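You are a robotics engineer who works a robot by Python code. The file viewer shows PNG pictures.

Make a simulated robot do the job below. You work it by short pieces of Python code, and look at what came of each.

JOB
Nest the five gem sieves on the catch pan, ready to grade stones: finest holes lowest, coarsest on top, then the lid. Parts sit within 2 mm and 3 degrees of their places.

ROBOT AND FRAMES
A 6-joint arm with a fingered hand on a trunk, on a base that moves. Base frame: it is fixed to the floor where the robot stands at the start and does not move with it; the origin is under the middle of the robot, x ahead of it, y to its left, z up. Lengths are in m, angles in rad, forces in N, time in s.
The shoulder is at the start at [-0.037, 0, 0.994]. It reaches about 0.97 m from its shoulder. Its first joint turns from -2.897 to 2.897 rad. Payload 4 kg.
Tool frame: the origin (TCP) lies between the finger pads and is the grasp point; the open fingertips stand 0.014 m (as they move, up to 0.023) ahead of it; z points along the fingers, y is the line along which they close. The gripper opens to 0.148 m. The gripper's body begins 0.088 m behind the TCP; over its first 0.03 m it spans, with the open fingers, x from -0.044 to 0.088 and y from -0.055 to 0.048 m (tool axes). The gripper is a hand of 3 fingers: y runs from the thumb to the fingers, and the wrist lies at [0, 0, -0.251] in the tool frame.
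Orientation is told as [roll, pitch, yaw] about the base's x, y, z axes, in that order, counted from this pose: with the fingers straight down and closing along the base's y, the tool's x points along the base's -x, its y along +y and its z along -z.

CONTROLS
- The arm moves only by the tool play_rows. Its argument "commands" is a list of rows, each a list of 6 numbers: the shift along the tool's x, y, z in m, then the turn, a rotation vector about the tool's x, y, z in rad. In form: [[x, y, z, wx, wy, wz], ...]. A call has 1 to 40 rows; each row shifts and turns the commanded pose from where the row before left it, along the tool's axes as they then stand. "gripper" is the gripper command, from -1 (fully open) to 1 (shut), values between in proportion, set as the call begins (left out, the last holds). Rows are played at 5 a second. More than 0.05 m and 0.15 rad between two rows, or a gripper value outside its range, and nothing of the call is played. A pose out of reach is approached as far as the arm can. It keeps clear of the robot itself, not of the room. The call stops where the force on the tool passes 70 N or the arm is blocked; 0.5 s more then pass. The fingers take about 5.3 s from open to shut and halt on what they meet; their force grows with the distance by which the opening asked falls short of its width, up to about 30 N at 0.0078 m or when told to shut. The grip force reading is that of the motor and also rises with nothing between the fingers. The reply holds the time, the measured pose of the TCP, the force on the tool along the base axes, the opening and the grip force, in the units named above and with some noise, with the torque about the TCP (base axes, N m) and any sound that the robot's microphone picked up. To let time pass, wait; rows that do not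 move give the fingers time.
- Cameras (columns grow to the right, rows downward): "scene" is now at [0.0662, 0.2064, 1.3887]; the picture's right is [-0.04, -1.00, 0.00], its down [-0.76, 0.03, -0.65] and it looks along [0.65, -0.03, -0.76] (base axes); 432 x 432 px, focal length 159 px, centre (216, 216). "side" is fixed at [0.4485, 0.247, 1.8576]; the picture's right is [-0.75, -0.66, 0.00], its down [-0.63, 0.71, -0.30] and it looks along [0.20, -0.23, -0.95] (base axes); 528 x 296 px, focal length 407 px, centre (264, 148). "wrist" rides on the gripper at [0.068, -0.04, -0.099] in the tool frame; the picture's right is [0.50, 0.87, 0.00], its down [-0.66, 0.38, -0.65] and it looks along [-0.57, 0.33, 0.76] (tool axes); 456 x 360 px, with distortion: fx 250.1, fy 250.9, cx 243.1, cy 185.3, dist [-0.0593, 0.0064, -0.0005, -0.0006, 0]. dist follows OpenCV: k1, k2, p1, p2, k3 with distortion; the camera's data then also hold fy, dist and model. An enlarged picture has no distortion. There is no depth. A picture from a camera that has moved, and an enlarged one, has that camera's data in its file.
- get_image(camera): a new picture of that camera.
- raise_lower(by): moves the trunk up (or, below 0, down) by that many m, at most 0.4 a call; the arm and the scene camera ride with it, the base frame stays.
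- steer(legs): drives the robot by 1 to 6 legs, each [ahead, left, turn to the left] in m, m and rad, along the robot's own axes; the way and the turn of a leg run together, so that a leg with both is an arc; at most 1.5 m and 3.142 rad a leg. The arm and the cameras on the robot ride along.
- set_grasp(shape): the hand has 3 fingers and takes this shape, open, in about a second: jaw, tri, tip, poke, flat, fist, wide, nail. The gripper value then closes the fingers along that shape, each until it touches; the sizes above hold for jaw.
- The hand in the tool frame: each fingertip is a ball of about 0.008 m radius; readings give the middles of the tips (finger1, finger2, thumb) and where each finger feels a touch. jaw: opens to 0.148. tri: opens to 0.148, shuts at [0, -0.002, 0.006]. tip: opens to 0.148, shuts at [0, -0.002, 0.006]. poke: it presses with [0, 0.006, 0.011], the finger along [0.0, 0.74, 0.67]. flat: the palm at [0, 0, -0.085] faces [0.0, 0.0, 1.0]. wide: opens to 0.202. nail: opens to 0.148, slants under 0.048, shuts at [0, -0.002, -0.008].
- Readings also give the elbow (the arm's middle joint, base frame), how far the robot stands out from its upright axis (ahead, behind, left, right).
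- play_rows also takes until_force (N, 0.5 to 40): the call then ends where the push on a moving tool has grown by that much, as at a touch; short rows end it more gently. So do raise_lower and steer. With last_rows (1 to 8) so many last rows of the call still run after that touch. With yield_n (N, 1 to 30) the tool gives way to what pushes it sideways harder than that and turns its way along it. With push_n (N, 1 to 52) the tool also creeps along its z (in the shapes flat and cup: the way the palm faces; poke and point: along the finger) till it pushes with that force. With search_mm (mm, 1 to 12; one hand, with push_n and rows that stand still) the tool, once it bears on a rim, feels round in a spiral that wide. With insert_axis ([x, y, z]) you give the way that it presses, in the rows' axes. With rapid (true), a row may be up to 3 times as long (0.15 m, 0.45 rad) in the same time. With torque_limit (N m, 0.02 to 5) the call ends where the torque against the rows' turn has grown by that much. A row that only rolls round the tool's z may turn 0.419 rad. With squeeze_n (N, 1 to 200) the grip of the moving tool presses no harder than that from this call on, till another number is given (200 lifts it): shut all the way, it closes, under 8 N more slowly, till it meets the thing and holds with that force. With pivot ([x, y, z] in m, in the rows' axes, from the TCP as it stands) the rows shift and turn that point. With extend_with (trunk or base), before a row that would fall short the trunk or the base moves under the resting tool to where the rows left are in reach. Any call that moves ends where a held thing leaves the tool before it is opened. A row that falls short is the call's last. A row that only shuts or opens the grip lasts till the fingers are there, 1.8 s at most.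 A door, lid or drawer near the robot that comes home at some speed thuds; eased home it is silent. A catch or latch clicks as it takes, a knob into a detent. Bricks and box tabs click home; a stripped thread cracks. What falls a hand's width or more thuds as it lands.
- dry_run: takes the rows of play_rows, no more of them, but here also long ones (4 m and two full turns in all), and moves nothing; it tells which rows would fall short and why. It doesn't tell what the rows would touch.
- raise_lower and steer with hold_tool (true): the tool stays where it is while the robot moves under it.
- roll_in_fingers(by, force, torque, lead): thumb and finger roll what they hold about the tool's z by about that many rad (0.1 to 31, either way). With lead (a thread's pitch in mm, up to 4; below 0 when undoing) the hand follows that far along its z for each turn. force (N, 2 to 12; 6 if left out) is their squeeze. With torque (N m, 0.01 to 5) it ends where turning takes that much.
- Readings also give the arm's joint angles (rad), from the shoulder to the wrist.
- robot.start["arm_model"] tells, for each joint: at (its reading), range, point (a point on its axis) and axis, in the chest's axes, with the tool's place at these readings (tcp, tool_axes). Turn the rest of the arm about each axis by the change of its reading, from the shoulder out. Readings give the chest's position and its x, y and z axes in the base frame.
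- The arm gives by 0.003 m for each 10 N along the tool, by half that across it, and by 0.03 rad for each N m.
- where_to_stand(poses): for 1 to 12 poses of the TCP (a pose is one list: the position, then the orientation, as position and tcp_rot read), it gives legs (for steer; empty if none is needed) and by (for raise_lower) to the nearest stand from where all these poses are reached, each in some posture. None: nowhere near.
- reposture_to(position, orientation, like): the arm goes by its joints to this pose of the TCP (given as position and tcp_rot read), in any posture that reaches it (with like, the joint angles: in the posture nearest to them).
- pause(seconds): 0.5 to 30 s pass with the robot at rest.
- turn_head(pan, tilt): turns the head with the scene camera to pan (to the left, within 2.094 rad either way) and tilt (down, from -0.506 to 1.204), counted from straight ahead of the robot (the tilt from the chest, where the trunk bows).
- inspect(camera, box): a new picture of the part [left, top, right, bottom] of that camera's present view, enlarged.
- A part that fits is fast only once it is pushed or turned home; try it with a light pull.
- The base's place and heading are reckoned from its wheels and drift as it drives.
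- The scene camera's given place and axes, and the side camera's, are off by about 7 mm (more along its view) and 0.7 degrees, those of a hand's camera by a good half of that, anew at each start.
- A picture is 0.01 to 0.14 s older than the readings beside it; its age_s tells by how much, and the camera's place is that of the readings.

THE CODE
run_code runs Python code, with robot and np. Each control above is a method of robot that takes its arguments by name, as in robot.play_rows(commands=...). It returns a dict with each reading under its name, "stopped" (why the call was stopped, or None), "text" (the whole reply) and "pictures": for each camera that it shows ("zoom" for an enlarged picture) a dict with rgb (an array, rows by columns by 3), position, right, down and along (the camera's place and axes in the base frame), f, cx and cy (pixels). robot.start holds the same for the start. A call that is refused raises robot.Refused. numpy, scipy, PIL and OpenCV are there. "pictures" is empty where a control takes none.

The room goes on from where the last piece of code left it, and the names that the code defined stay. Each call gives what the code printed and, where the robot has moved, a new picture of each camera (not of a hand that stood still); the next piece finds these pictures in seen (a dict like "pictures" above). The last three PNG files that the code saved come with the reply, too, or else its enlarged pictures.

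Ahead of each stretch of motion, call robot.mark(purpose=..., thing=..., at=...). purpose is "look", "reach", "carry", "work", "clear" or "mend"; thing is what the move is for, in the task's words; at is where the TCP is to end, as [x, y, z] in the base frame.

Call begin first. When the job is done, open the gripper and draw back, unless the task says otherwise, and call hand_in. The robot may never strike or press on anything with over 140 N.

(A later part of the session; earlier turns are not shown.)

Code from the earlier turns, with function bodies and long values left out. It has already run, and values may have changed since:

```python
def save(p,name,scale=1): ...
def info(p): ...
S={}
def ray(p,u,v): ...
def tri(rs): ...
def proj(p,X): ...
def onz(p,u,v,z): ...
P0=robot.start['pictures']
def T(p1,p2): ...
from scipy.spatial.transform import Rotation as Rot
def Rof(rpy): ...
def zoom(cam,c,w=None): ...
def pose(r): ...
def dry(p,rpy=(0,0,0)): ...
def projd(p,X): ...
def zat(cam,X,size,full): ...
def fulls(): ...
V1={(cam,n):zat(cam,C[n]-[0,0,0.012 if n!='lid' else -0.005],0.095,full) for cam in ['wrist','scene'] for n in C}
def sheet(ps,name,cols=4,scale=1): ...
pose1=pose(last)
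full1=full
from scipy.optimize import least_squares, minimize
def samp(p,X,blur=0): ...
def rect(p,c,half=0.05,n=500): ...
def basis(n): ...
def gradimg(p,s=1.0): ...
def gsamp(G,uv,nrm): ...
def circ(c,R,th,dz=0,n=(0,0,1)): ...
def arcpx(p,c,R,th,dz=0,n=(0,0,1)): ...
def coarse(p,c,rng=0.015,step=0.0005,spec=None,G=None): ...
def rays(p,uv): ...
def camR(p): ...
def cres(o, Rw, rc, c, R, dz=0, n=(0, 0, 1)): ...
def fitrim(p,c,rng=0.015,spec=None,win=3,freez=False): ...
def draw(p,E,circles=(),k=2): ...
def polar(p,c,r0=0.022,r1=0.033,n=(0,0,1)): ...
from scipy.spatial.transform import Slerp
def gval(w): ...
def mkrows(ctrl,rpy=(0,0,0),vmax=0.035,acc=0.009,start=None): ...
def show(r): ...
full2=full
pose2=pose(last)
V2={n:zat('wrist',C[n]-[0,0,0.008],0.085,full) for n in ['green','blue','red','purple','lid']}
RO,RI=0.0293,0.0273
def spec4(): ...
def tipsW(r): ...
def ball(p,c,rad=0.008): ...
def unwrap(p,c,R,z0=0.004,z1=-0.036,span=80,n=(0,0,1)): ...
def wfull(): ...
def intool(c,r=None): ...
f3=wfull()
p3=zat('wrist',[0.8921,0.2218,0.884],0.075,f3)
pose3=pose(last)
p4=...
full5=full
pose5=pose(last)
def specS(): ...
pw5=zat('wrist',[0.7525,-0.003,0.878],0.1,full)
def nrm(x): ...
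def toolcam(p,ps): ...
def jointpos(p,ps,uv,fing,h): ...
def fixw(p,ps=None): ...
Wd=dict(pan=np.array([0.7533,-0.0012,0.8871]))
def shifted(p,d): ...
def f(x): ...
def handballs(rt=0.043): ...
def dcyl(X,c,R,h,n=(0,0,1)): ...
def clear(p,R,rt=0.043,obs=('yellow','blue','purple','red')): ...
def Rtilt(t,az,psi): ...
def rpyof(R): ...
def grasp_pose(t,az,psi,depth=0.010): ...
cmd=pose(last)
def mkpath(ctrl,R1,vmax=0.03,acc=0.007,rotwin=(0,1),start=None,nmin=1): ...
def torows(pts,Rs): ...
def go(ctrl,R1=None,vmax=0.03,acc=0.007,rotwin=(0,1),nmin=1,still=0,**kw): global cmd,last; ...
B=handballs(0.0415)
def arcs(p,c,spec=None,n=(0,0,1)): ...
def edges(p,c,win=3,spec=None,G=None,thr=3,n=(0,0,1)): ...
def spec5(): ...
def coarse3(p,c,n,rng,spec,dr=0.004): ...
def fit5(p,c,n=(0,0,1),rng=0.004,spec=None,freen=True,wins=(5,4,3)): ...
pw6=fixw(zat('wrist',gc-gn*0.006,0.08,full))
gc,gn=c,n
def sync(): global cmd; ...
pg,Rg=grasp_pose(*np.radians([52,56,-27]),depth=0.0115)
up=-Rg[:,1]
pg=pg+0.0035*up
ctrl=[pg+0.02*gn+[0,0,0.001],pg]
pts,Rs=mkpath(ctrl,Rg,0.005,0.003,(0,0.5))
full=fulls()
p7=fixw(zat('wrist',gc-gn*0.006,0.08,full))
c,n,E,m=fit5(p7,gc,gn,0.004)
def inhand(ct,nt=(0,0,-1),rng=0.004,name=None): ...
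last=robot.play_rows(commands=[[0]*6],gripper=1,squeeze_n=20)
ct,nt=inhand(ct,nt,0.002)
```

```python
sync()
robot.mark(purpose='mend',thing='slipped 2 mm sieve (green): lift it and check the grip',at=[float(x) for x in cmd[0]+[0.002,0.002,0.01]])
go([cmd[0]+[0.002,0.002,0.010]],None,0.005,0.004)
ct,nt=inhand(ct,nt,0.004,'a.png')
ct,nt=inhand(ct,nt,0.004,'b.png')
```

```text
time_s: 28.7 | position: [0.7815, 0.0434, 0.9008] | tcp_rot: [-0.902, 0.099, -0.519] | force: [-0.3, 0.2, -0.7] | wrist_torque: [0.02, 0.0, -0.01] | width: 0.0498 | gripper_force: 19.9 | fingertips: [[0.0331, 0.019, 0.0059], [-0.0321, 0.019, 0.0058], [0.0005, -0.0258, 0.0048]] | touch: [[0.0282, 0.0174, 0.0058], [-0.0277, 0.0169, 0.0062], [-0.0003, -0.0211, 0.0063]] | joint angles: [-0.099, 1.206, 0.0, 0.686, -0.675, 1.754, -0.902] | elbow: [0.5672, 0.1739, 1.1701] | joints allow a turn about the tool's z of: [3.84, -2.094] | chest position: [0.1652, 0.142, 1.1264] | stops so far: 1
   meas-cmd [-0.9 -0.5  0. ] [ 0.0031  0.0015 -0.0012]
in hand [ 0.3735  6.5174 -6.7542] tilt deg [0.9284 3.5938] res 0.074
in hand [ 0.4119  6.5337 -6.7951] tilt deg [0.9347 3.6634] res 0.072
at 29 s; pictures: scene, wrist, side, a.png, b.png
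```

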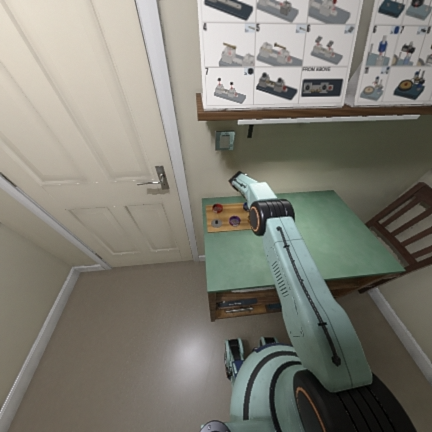

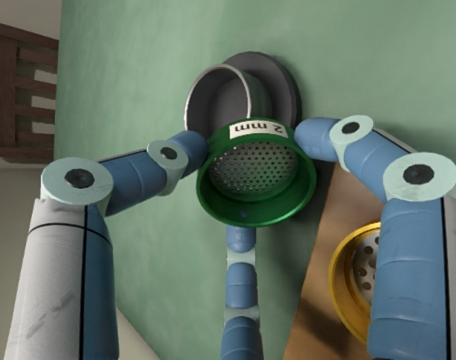

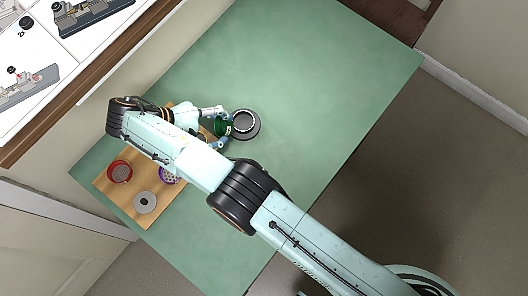

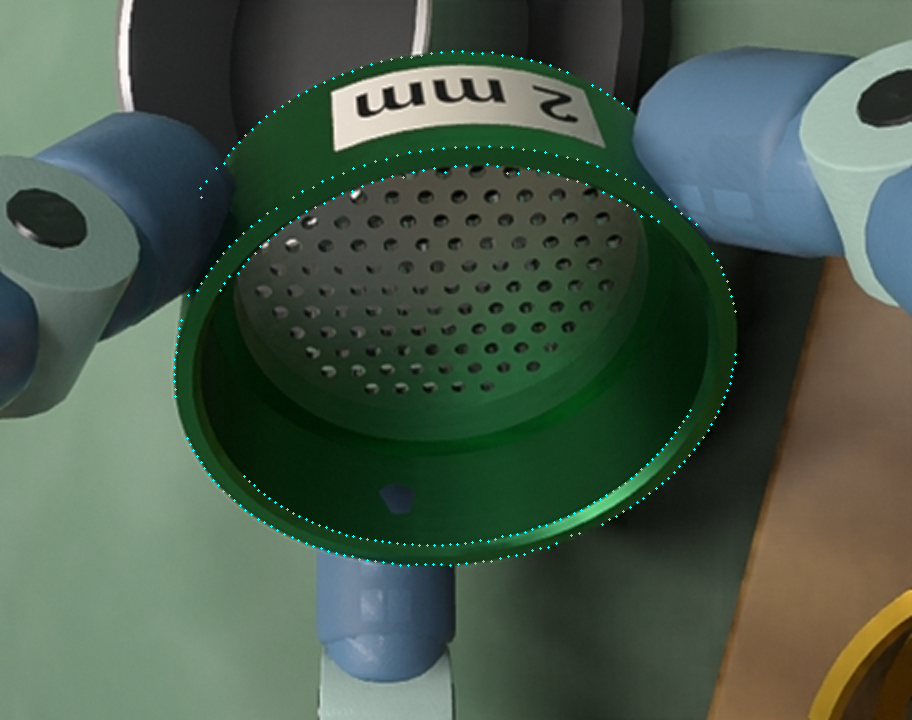

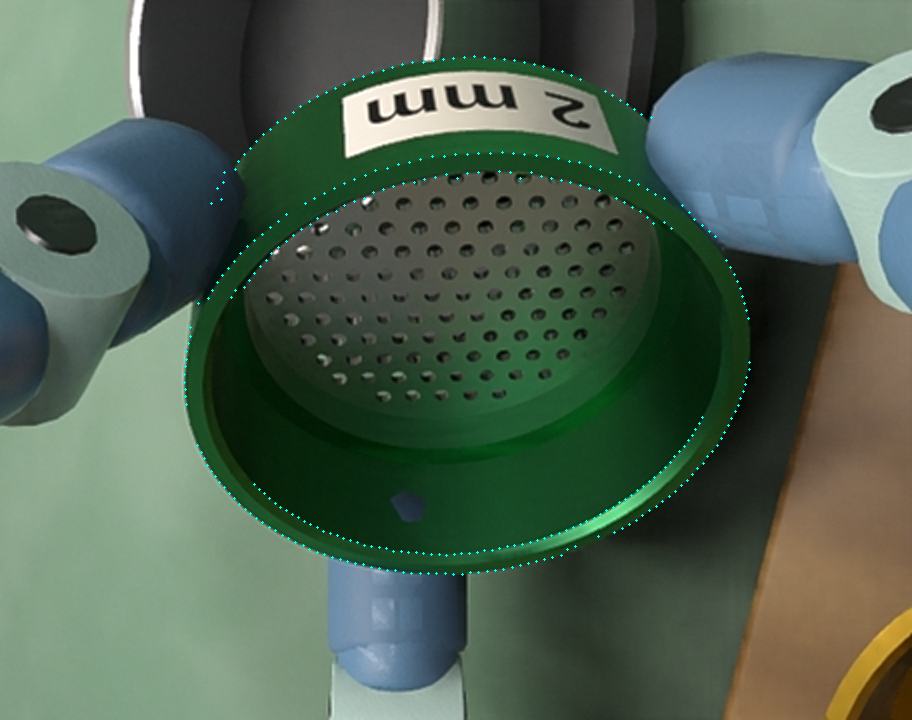

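```python
for i in range(3):
    q=toolcam(wfull()['wrist'],pose(last)); print(q['position'])
Ls=[(P0['wrist'],pose(robot.start)),(full1['wrist'],pose1),(full2['wrist'],pose2),(f3['wrist'],pose3),(full5['wrist'],pose5),(wfull()['wrist'],pose(last))]
for p,ps_ in Ls:
    q=toolcam(p,ps_); print(p['position'],ps_[0],q['position'],q['right'],q['along'])
```

```text
[ 0.0694 -0.0398 -0.099 ]
[ 0.0694 -0.0398 -0.099 ]
[ 0.0694 -0.0398 -0.099 ]
[ 0.2453 -0.1823  1.2371] [ 0.3146 -0.1426  1.1383] [ 0.0694 -0.0396 -0.0987] [0.498  0.8672 0.0001] [-0.5672  0.3257  0.7565]
[ 0.465  -0.0422  1.2384] [ 0.5343 -0.0039  1.1386] [ 0.069  -0.0386 -0.0999] [0.5005 0.8658 0.0006] [-0.566   0.3266  0.7569]
[0.8197 0.1835 1.0337] [0.8896 0.2222 0.9337] [ 0.0696 -0.039  -0.1001] [ 0.5006  0.8657 -0.0024] [-0.5651  0.3289  0.7567]
[0.8247 0.1847 0.9851] [0.894  0.2221 0.8861] [ 0.0695 -0.0371 -0.0989] [0.4993 0.8664 0.0016] [-0.5678  0.3259  0.7559]
[ 0.6835 -0.0398  1.0243] [ 0.7515 -0.0015  0.9249] [ 0.0681 -0.0378 -0.0995] [ 0.5011  0.8653 -0.0005] [-0.5636  0.3268  0.7587]
[0.7558 0.1191 0.9998] [0.7815 0.0434 0.9008] [ 0.0694 -0.0398 -0.099 ] [ 0.4988  0.8667 -0.0001] [-0.5669  0.3263  0.7564]
at 29 s; pictures: none, as the robot has not moved
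```

```python
al=np.array([-0.566,0.3268,0.757]); al/=np.linalg.norm(al); ri=np.array([0.5,0.8660254,0]); ri-=al*(ri@al); ri/=np.linalg.norm(ri)
RC0=np.stack([ri,np.cross(al,ri),al],1); TC0=np.array([0.0690,-0.0388,-0.0993])
RC,TC=RC0.copy(),TC0+np.array([-0.0012,0.0005,0.0015])
def fixw(p,ps=None):
    P,R=ps or pose(last); q=dict(p); q['position']=P+R@TC; M=R@RC
    q['right'],q['down'],q['along']=M[:,0],M[:,1],M[:,2]; q['ps']=(P,R); return q
pose4=(np.array([0.8941,0.2222,0.8859]),Rof([0,0.001,0.004]))
pose6=(np.array([0.7948,0.0601,0.9165]),Rof([-0.869,0.095,-0.499])); pose7=(np.array([0.7803,0.042,0.8905]),Rof([-0.902,0.099,-0.52]))
wf=wfull(); pan8=zat('wrist',Wd['pan'],0.08,wf); yel8=zat('wrist',Wd['yellow'],0.07,wf); pose8=pose(last)
g0=np.array([0.8935,0.222,0.8866]); Z=np.array([0,0,1.])
items=[('g0',V2['green'],pose2,2),('blue',V2['blue'],pose2,2),('red',V2['red'],pose2,2),('purple',V2['purple'],pose2,2),('g0',p3,pose3,3),('pan',pw5,pose5,5),('gt',pw6,pose6,6),('gt',p7,pose7,7),('pan',pw6,pose6,6),('pan',pan8,pose8,8),('yellow',yel8,pose8,8),('h0',p4,pose4,4)]+[(n if n!='green' else 'g0',V1['wrist',n],pose1,1) for n in ['green','red','yellow','purple','blue']]
OB=[];ims=[]
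for n,p,ps_,v in items:
    q=fixw(p,ps_); c0={'g0':g0,'h0':g0,'gt':gc}.get(n,Wd.get(n)); n0=gn if n=='gt' else Z
    c,nn,E,m=fit5(q,c0,n0,0.004,spec4(),freen=(n=='gt'),wins=(5,4,3) if v>1 else (2,2)); print(n,v,c,round(m,3))
    OB.append(dict(n=n,p=q,ps=ps_,v=v,E=E)); ims.append(draw(q,E,k=1))
sheet(ims,'a.png',4)
```

```text
g0 2 [0.8941 0.2222 0.8855] 0.102
blue 2 [0.8991 0.1282 0.8867] 0.117
red 2 [0.8929 0.3016 0.8846] 0.113
purple 2 [0.7988 0.2168 0.8855] 0.06
g0 3 [0.8936 0.2228 0.887 ] 0.106
pan 5 [ 0.7525 -0.0014  0.887 ] 0.219
gt 6 [0.7861 0.05   0.8869] 0.085
gt 7 [0.7854 0.0491 0.888 ] 0.08
pan 6 [0.7548 0.0027 0.8888] 0.285
pan 8 [ 0.754  -0.0019  0.8852] 0.235
yellow 8 [0.8065 0.1226 0.8855] 0.084
h0 4 [0.8939 0.2229 0.887 ] 0.108
g0 1 [0.8921 0.2207 0.8874] 0.137
red 1 [0.8925 0.3011 0.8854] 0.135
yellow 1 [0.804  0.1181 0.8887] 0.101
purple 1 [0.7961 0.2146 0.8878] 0.097
blue 1 [0.8958 0.1257 0.8893] 0.084
at 29 s; pictures: a.png
```

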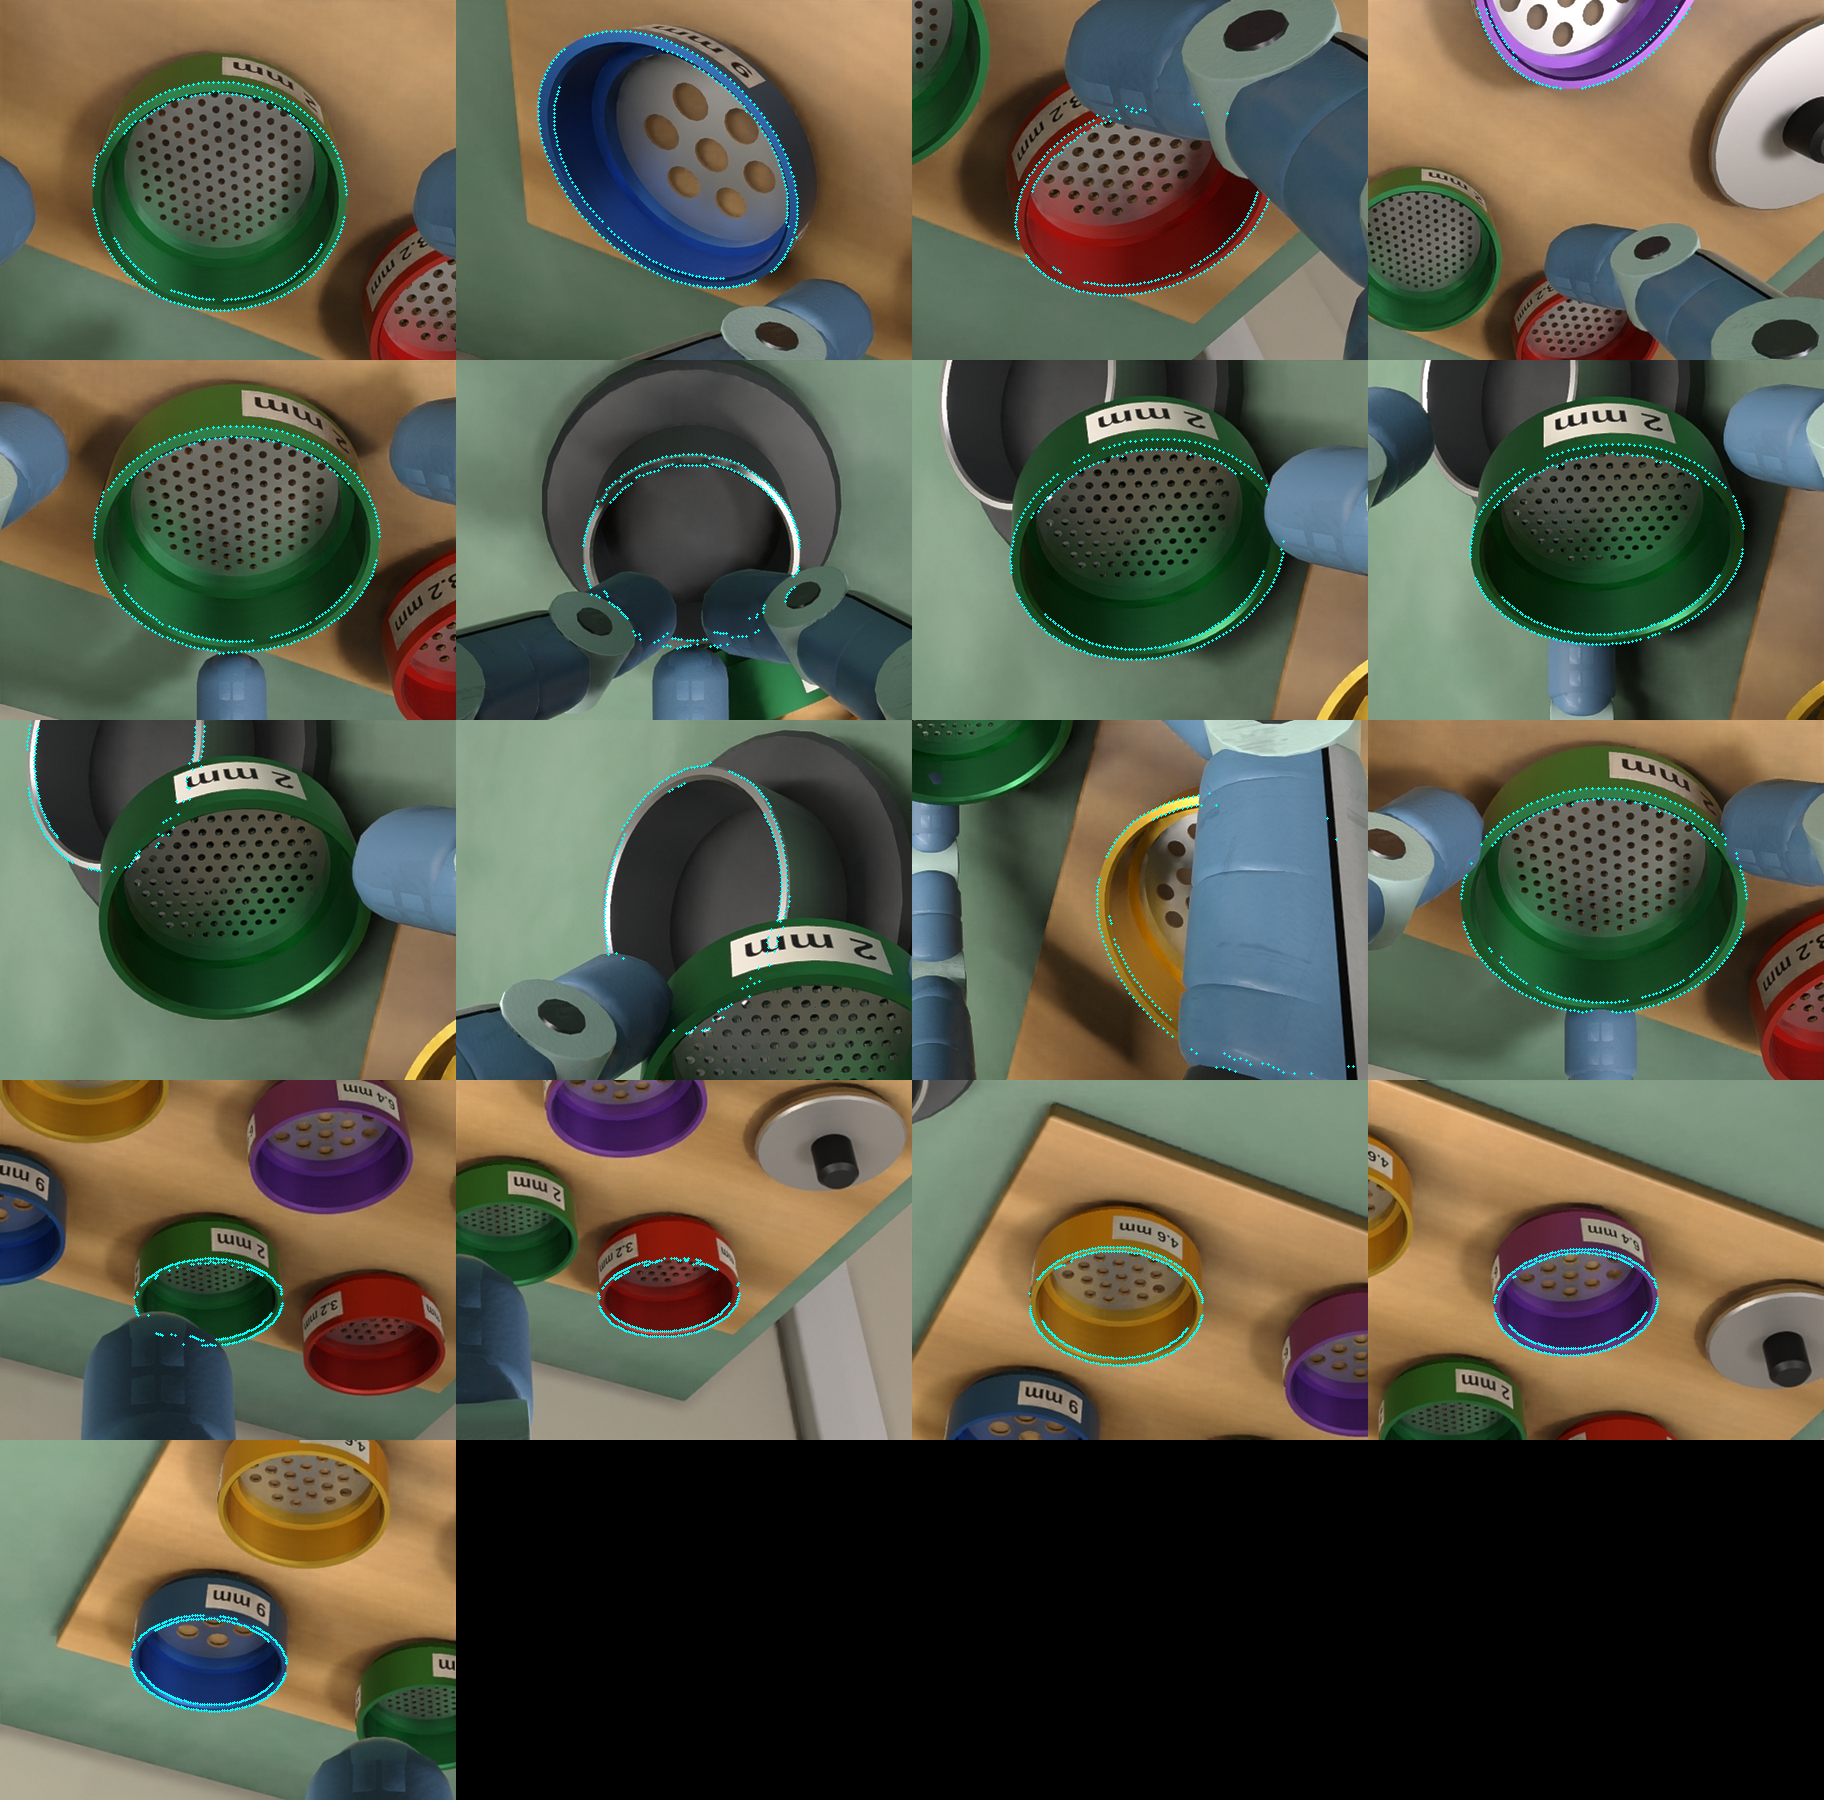

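```python
use=[o for o in OB if not (o['n']=='pan' and o['v']==6)]
for o in use: o['rr']={k:rays(o['p'],v[::2]) for k,v in o['E'].items() if len(v)}
objs=['g0','blue','red','purple','yellow','h0']; base={**Wd,'g0':g0,'h0':g0,'gt':gc}
def unpack(x):
    d={}; d['TC']=TC0+x[0:3]*1e-3; d['RC']=Rot.from_rotvec(x[3:6]*1e-3).as_matrix()@RC0
    d['R']={'o':RO+x[6]*1e-3,'on':RO+x[6]*1e-3,'i':RI+x[7]*1e-3,'if':RI-0.001+x[8]*1e-3}
    d['c']={n:base[n]+np.r_[x[10+2*i:12+2*i],x[9]]*1e-3 for i,n in enumerate(objs)}
    d['c']['pan']=Wd['pan']+x[22:25]*1e-3; d['c']['gt']=gc+x[25:28]*1e-3; e1,e2,_=basis(gn); d['gn']=gn+(e1*x[28]+e2*x[29])*1e-2
    d['v']={v:x[30+6*i:36+6*i] for i,v in enumerate(range(1,9))}; return d
def F(x):
    d=unpack(x); out=[]
    for o in use:
        e=d['v'][o['v']]; P=o['ps'][0]+e[:3]*1e-3; R=Rot.from_rotvec(e[3:]*1e-3).as_matrix()@o['ps'][1]
        for k,rr in o['rr'].items():
            r_=cres(P+R@d['TC'],R@d['RC'],rr,d['c'][o['n']],d['R'][k],-0.001 if k=='if' else 0,d['gn'] if o['n']=='gt' else Z)*1e3/(0.1 if o['v']>1 else 0.3)
            out.append(np.sign(r_)*np.sqrt(np.log1p(r_**2))*0.6)
    out+=[x[0:3]/3,x[3:6]/7]+[np.r_[e[:3]/0.3,e[3:]/1.0] for e in d['v'].values()]
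    out.append((pose4[1].T@(d['c']['h0']-pose4[0]-d['v'][4][:3]*1e-3)-[0.0002,0.0015,0])[:2]*1e3/0.4)
    return np.concatenate(out)
s=least_squares(F,np.zeros(78)); d=unpack(s.x); sig=np.sqrt(np.diag(np.linalg.pinv(s.jac.T@s.jac)))
print(s.x[:10],sig[:10]); print(d['R']); print(d['c']); print(d['v'])
```

```text
[-1.0963  0.5953  4.1165 -5.8327  4.5496  2.6523  0.132  -0.0512  0.519
 -3.5653] [0.4025 0.3209 0.4533 0.7265 0.8943 1.1851 0.0306 0.0358 0.0324 0.4641]
{'o': np.float64(0.029431963137219342), 'on': np.float64(0.029431963137219342), 'i': np.float64(0.0272487765124159), 'if': np.float64(0.026819013859728225)}
{'g0': array([0.8934, 0.2234, 0.883 ]), 'blue': array([0.8985, 0.1288, 0.883 ]), 'red': array([0.8922, 0.3029, 0.883 ]), 'purple': array([0.7978, 0.2183, 0.883 ]), 'yellow': array([0.8056, 0.1212, 0.883 ]), 'h0': array([0.8939, 0.2236, 0.883 ]), 'pan': array([ 0.7525, -0.0014,  0.8844]), 'gt': array([0.7844, 0.048 , 0.8849])}
{1: array([ 0.2931,  0.4532,  0.0827,  0.8897, -0.1843,  0.0393]), 2: array([-0.3033,  0.2849,  0.9273,  0.4254, -0.1724,  0.3339]), 3: array([-0.0855, -0.1207, -0.5321, -0.2364, -0.0846,  0.0021]), 4: array([ 0.    , -0.    , -0.5588, -0.1204,  0.056 , -0.0001]), 5: array([ 0.3506, -0.6462,  0.1398, -0.3546, -0.0546, -0.0078]), 6: array([-0.337 , -0.5639,  0.6699, -0.1924,  0.058 ,  0.1039]), 7: array([ 0.337 ,  0.5639, -0.6699, -0.1052,  0.1472, -0.0809]), 8: array([-0.2549,  0.0288, -0.0588, -0.1809,  0.0406, -0.631 ])}
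at 29 s; pictures: none, as the robot has not moved
```

```python
TC,RC=d['TC'],d['RC']; RO,RI,RIF=0.02943,0.02725,0.0268
def spec4(): return [('o',RO,0,-88,88),('if',RIF,-0.001,-70,70),('i',RI,0,130,230),('on',RO,0,100,260)]
for n in Wd: Wd[n]=d['c'][n].copy()
ZT=0.8525
ct,nt=inhand(ct+[0,0,0.002],nt,0.003)
def level(nt,psi=0.0):
    R=Rof([0,0,psi]); n=R@nt; n=n/np.linalg.norm(n); ax=np.cross(n,Z); s_=np.linalg.norm(ax)
    return (Rot.from_rotvec(ax/s_*np.arcsin(s_)).as_matrix() if s_>1e-9 else np.eye(3))@R
R1=level(nt); H=0.018
seat=Wd['pan']+[0,0,H]-R1@ct; pre=seat+[0,0,0.016]
ctrl=[cmd[0]+[0.002,0.002,0.04],pre+[0,0,0.022],pre]
pts,Rs=mkpath(ctrl,R1,0.010,0.004,(0.05,0.85))
th=np.linspace(0,6.28,60)
for q,R in zip(pts,Rs):
    X=np.vstack([circ(q+R@ct,r_,th,dz,R@nt) for r_,dz in [(RO,-H),(0.026,-0.024),(0.017,-0.024),(0.008,-0.024)]])
    o=clear(q,R,0.037); o['held-pan']=dcyl(X,Wd['pan'],RO,0.03).min(); print(q,{k:round(float(v)*1e3,1) for k,v in o.items() if v<0.025})
robot.mark(purpose='carry',thing='2 mm sieve (green) onto the catch pan',at=[float(x) for x in seat])
go(ctrl,R1,0.010,0.004,(0.05,0.85))
ct,nt=inhand(ct,nt,0.003)
full=fulls(); P,R=pose(last); print('held rim',P+R@ct,R@nt,'pan',Wd['pan'])
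pq=fixw(zat('wrist',Wd['pan']+[-0.013,-0.007,0.002],0.055,full))
save(draw(pq,{},[(Wd['pan'],RO),(Wd['pan'],RI),(P+R@ct-R@nt*H,RO,R@nt)],k=3),'a.png'); save(zat('scene',Wd['pan']+[0,0,0.02],0.1,full),'b.png',2.5)
```

```text
in hand [ 0.5706  8.9018 -3.8853] tilt deg [0.6828 3.4611] res 0.053
[0.7825 0.044  0.9027] {'table': 20.5, 'base': 22.0, 'board': 16.8, 'yellow': 14.9, 'held-pan': 11.3}
[0.7826 0.044  0.9084] {'board': 22.6, 'yellow': 20.8, 'held-pan': 15.1}
[0.7823 0.0432 0.9175] {'held-pan': 20.9}
[0.781  0.0404 0.9267] {}
[0.7781 0.0349 0.9341] {}
[0.7738 0.0271 0.9379] {}
[0.7691 0.0187 0.9384] {}
[0.7644 0.0102 0.9372] {}
[0.7599 0.0021 0.9345] {}
[ 0.7559 -0.005   0.9292] {'held-pan': 24.7}
[ 0.7536 -0.0091  0.9215] {'pan': 23.8, 'held-pan': 17.5}
[ 0.7531 -0.01    0.9159] {'pan': 18.1, 'held-pan': 11.9}
[ 0.753 -0.01   0.914] {'pan': 16.3, 'held-pan': 10.0}
time_s: 31.6 | position: [0.7518, -0.01, 0.9129] | tcp_rot: [0.062, 0.014, -0.004] | force: [0.2, -0.3, 0.1] | wrist_torque: [-0.04, 0.01, -0.01] | width: 0.0502 | gripper_force: 19.7 | fingertips: [[0.0331, 0.019, 0.0059], [-0.0321, 0.019, 0.0058], [0.0005, -0.0258, 0.0048]] | touch: [[0.0289, 0.0171, 0.0054], [-0.0281, 0.0171, 0.0063], [0.0, -0.0209, 0.0051]] | joint angles: [0.286, 0.672, 0.0, 1.468, 0.117, 0.908, -1.932] | elbow: [0.4822, 0.0651, 1.3557] | joints allow a turn about the tool's z of: [4.887, -1.047] | chest position: [0.1652, 0.142, 1.1264] | stops so far: 1
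   meas-cmd [-1.2434  0.0392 -1.0788] [ 0.0016  0.0021 -0.0044]
in hand [ 0.65    9.1708 -3.8282] tilt deg [0.8    3.6979] res 0.042
held rim [ 0.7512 -0.0011  0.9173] [0.     0.0026 1.    ] pan [ 0.7525 -0.0014  0.8844]
at 32 s; pictures: scene, wrist, side, a.png, b.png
```

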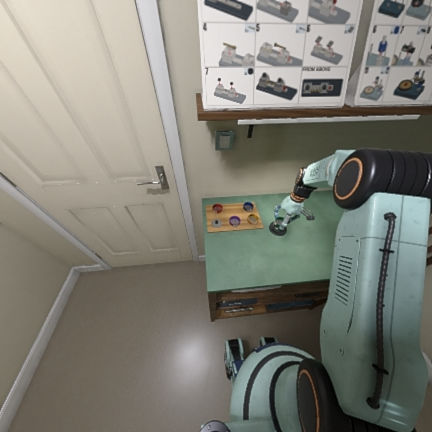

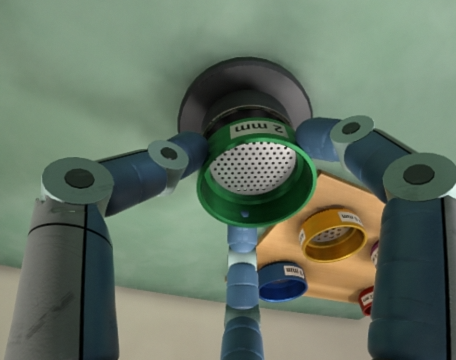

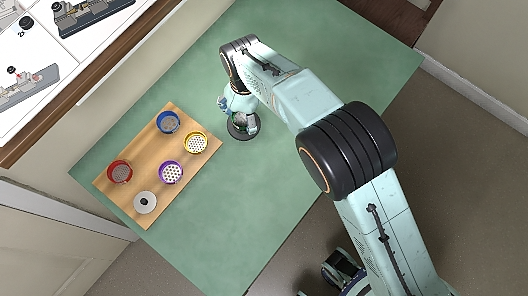

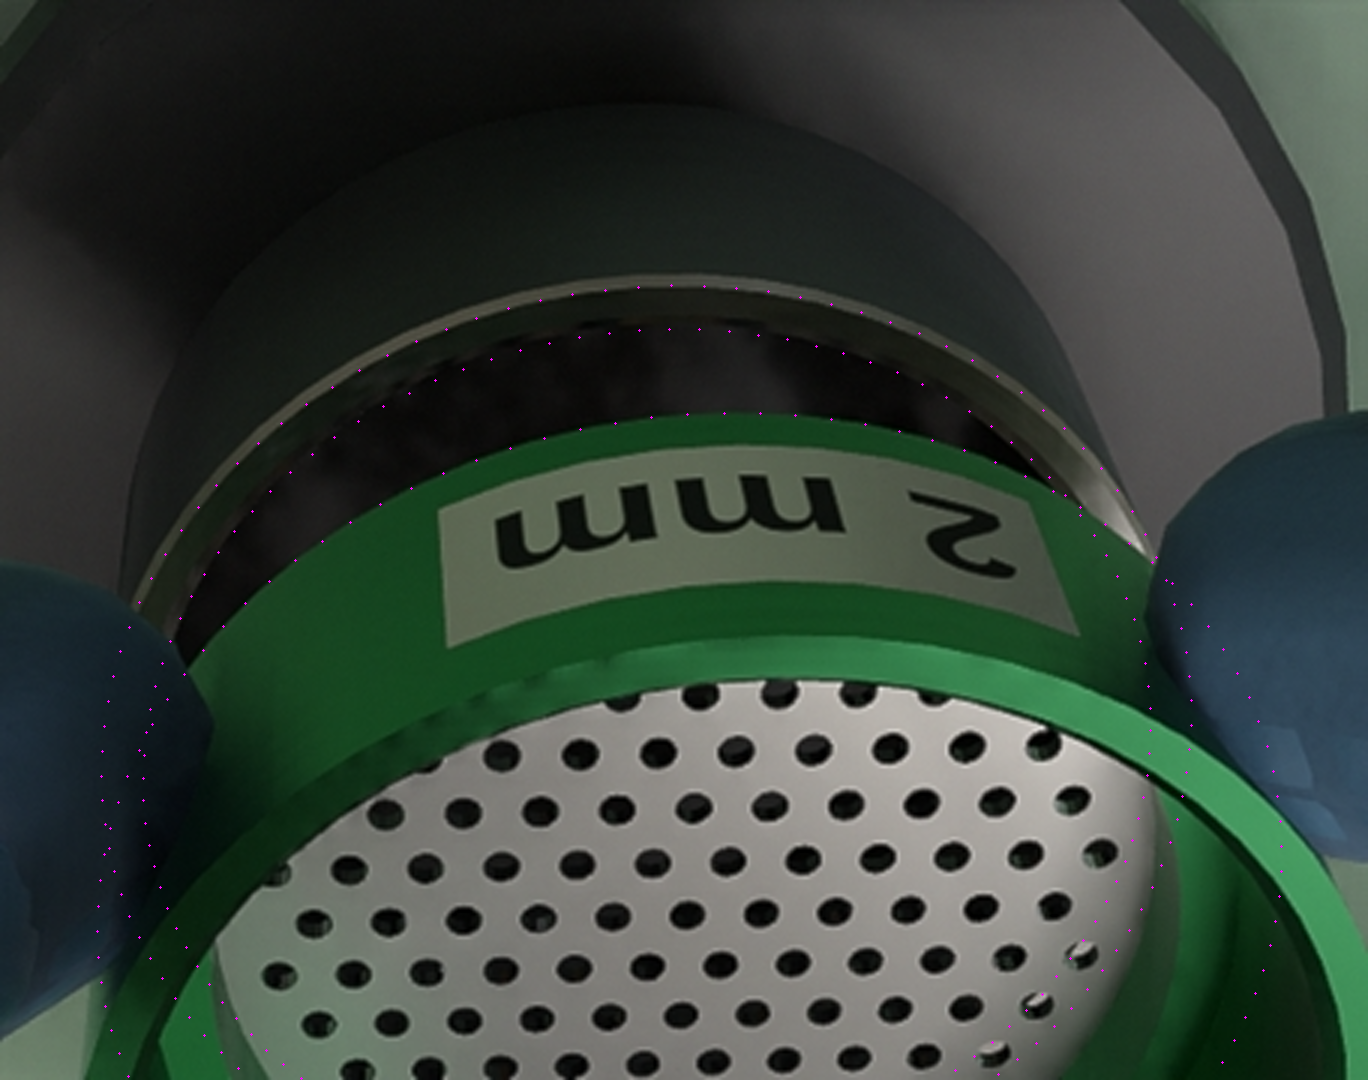

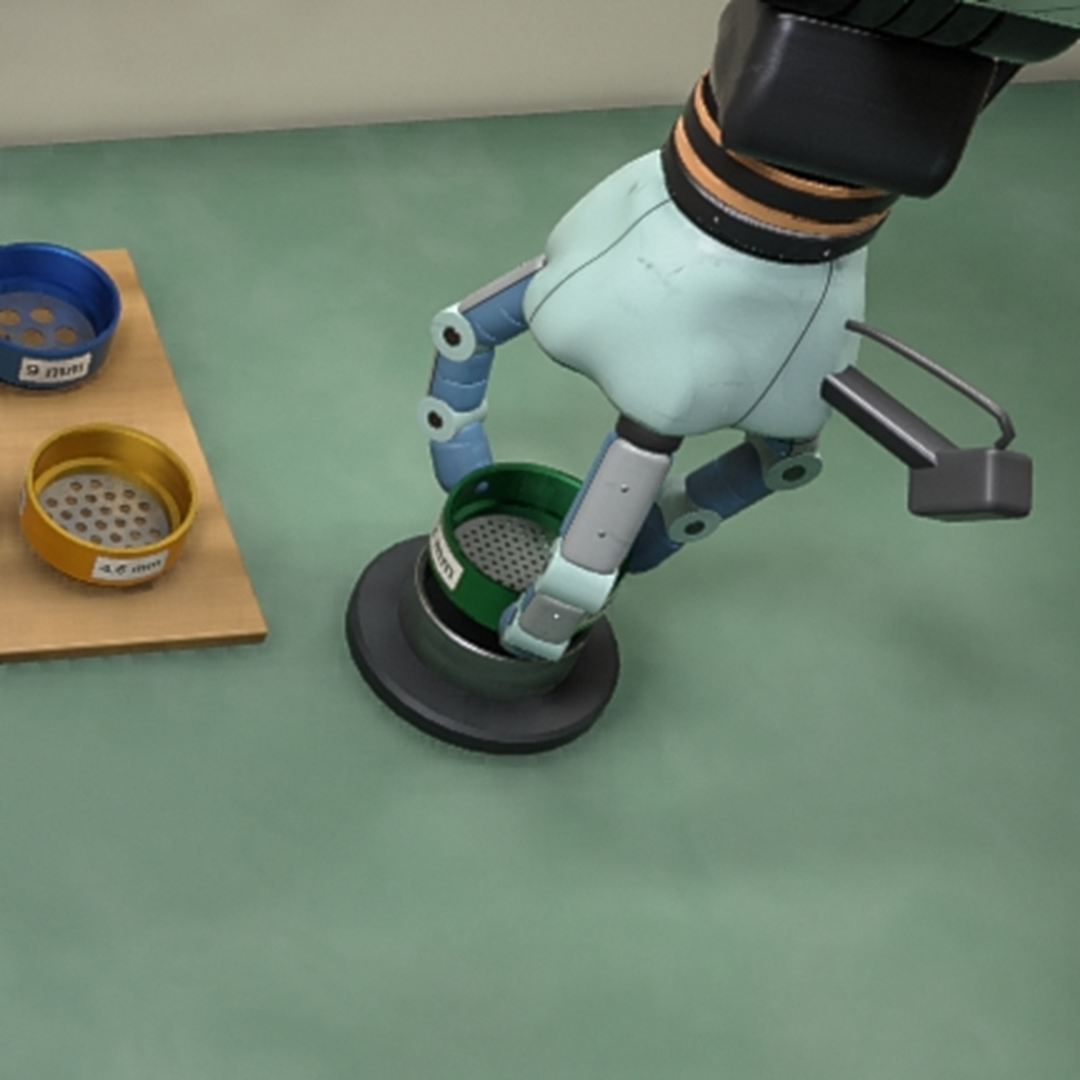

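```python
specP=[('oc',RO,-0.0005,120,240),('ot',RO-0.0005,0,120,240),('i',RI,0,130,230)]
c,E,m=fitrim(pq,Wd['pan']+[-0.0003,-0.0002,0],0,[specP[0],specP[2]],win=2); print(c,m); cp=c
save(draw(pq,E,k=3),'a.png')
pd9=zat('side',Wd['pan']+[-0.012,0,0.02],0.1,full)
cs,Es,m=fitrim(S['pan'],[0.741,-0.0036,0.8844],0.001,[('ot',RO-0.0005,0,0,358),('i',RI,0,0,358)],win=2); print('pan in side',cs,m); panS=cs
dz=(P+R@ct)[2]-Wd['pan'][2]
ch,Eh,m=fitrim(pd9,cs+[-0.001,0.0005,dz],0.002,[('on',RO,0,90,270),('i',RI,0,90,270)],win=2); print('held in side',ch,m,(ch-cs)*1e3)
save(draw(pd9,Eh,[(cs+[0,0,dz],RO),(cs,RO)],k=3),'b.png')
```

```text
[ 0.7523 -0.0017  0.8844] 0.03814615492077728
pan in side [ 0.7415 -0.0037  0.8844] 0.16446234264121823
held in side [ 0.7409 -0.0035  0.9173] 0.25708898791874596 [-0.6066  0.2215 32.8965]
at 32 s; pictures: a.png, b.png
```

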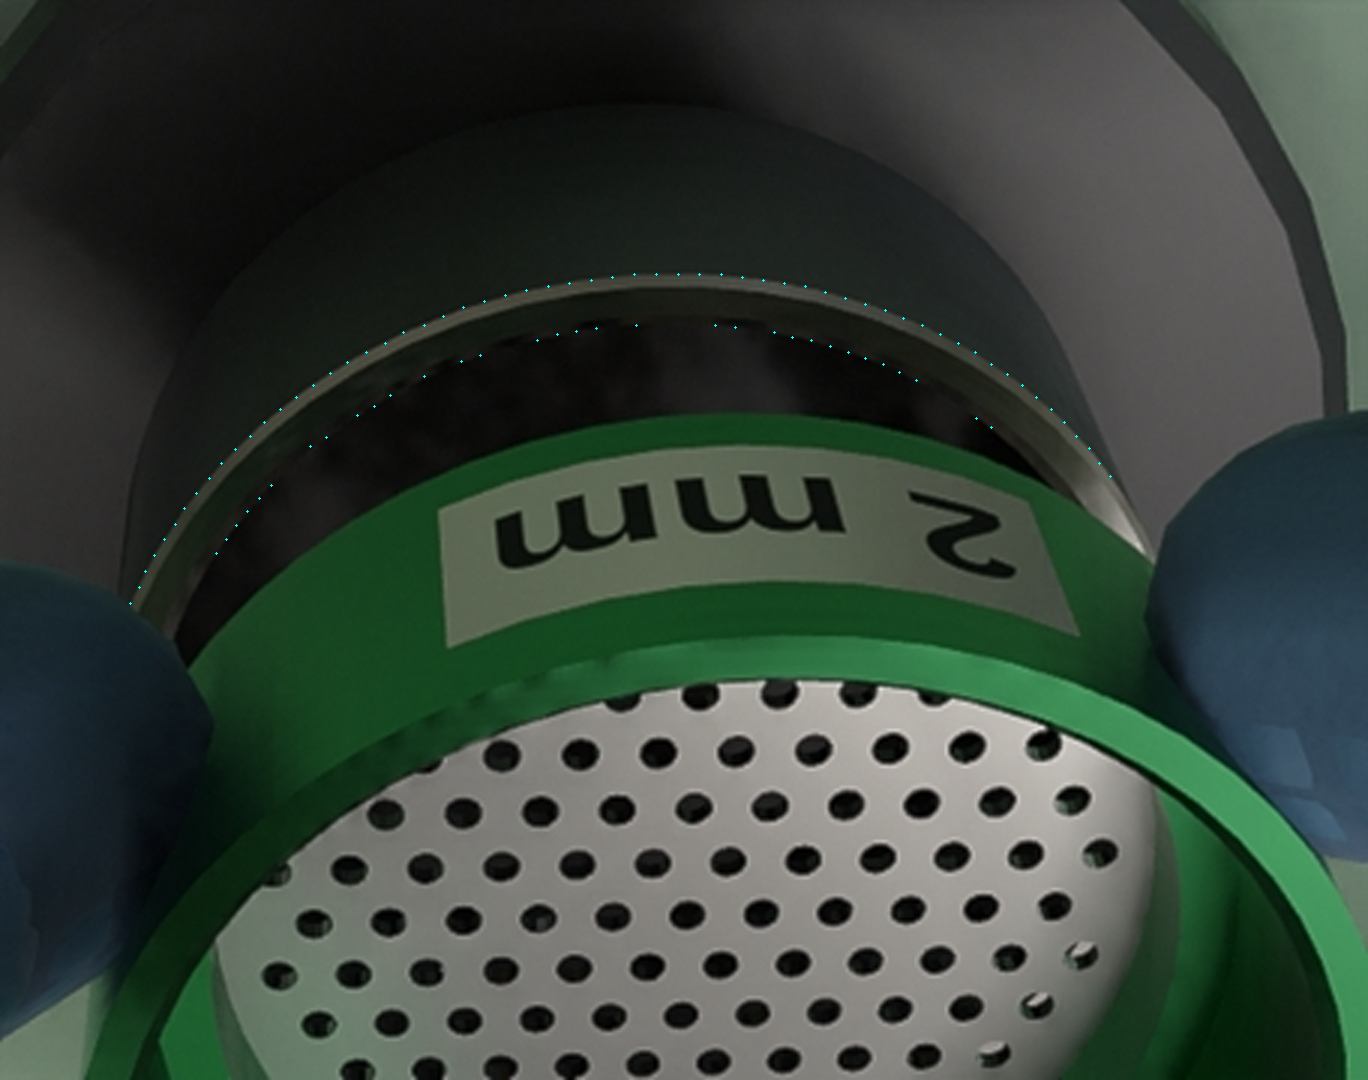

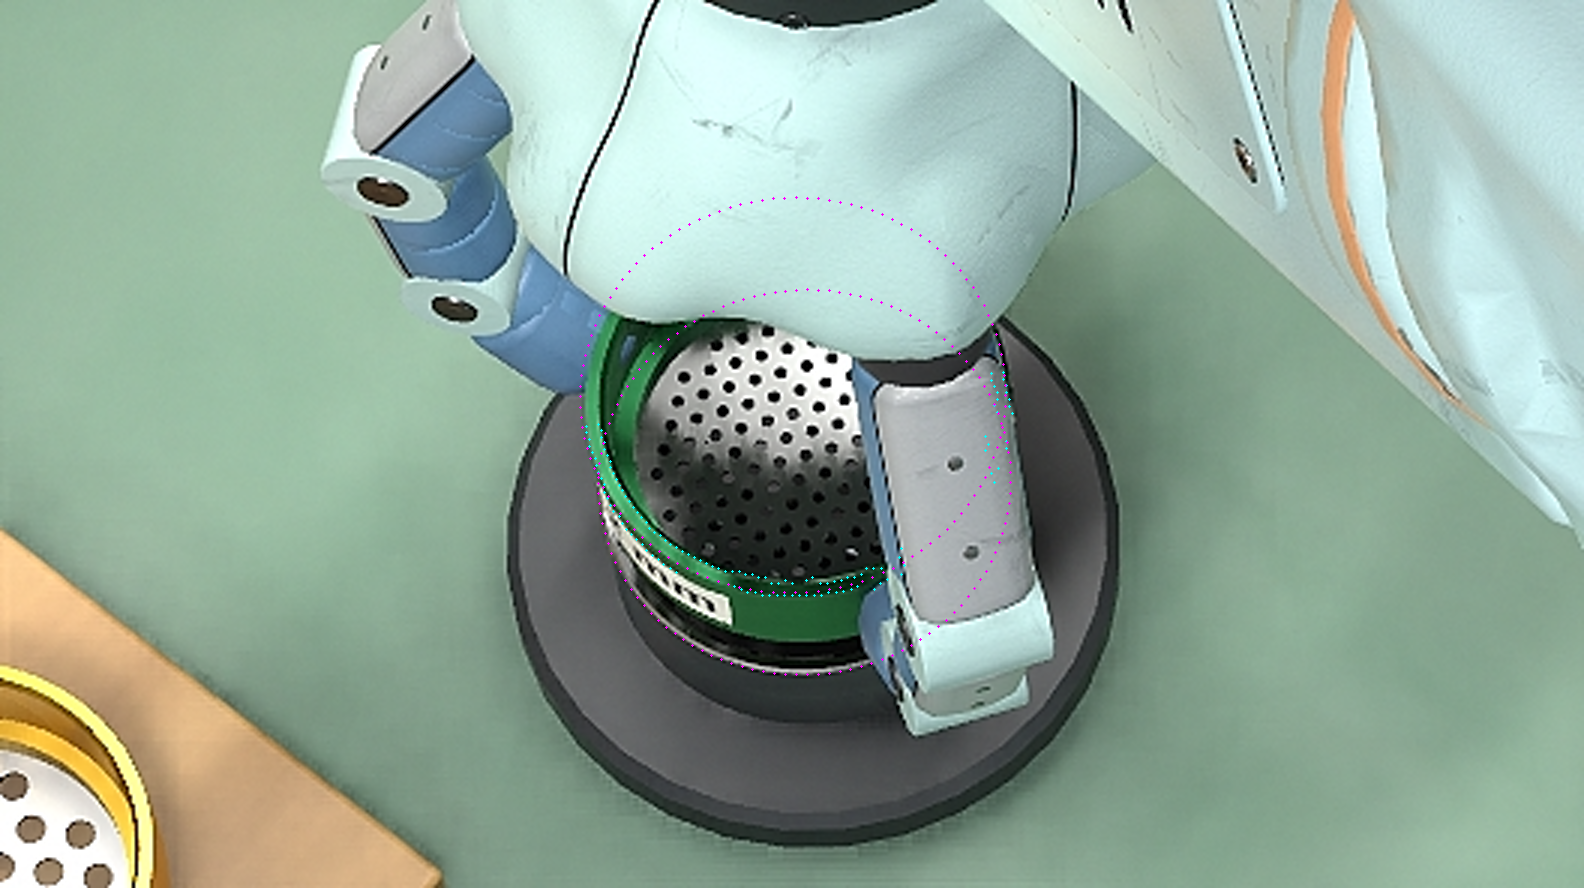

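```python
def lower(dxy,dz,R1=None,force=3.0,over=0.002):
    global last,cmd
    zs=[];z=0
    while z<dz+over-1e-6:
        z=min(z+(0.003 if dz-z>0.0085 else 0.0014),dz+over); zs.append(z)
    u=np.clip(np.array(zs)/max(dz-0.009,0.003),0,1)
    pts=np.array([cmd[0]+[dxy[0]*a,dxy[1]*a,-z] for a,z in zip(u,zs)])
    Rs=Slerp([0,1],Rot.from_matrix([cmd[1],cmd[1] if R1 is None else R1]))(u).as_matrix()
    z0=pose(last)[0][2]
    last=robot.play_rows(commands=torows(pts,Rs),until_force=force); show(last)
    cmd=pose(last) if last['stopped'] else (pts[-1],Rs[-1])
    print('went down',round((z0-pose(last)[0][2])*1e3,1),'of',round(dz*1e3,1))
lower([0.0009,-0.0004],dz-H)
ct,nt=inhand(ct,nt,0.003)
full=fulls(); P,R=pose(last); print('held rim',P+R@ct,R@nt,'pan',Wd['pan'])
pq=fixw(zat('wrist',Wd['pan']+[-0.013,-0.007,0.002],0.06,full))
save(draw(pq,{},[(P+R@ct-R@nt*H,RO,R@nt)],k=3),'a.png'); save(zat('scene',Wd['pan']+[0,0,0.02],0.1,full),'b.png',2.5)
```

```text
time_s: 33.6 | position: [0.7542, -0.0098, 0.8979] | tcp_rot: [0.062, 0.014, -0.004] | force: [-0.4, 0.1, 0.7] | wrist_torque: [0.0, 0.02, 0.0] | width: 0.0497 | gripper_force: 20.4 | fingertips: [[0.0327, 0.0195, 0.0054], [-0.0318, 0.0184, 0.0053], [0.0005, -0.0258, 0.0048]] | touch: [[0.0281, 0.0171, 0.0044], [-0.028, 0.017, 0.0052], [0.0, -0.0212, 0.0044]] | joint angles: [0.286, 0.702, 0.0, 1.463, 0.117, 0.883, -1.934] | elbow: [0.4868, 0.0611, 1.3484] | joints allow a turn about the tool's z of: [4.887, -1.047] | chest position: [0.165, 0.142, 1.1264] | stops so far: 1
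went down 15.0 of 14.9
in hand [ 0.5829  9.315  -3.9435] tilt deg [0.7129 3.3559] res 0.059
held rim [ 0.7537 -0.0007  0.9024] [ 0.0015 -0.0034  1.    ] pan [ 0.7525 -0.0014  0.8844]
at 34 s; pictures: scene, wrist, side, a.png, b.png
```

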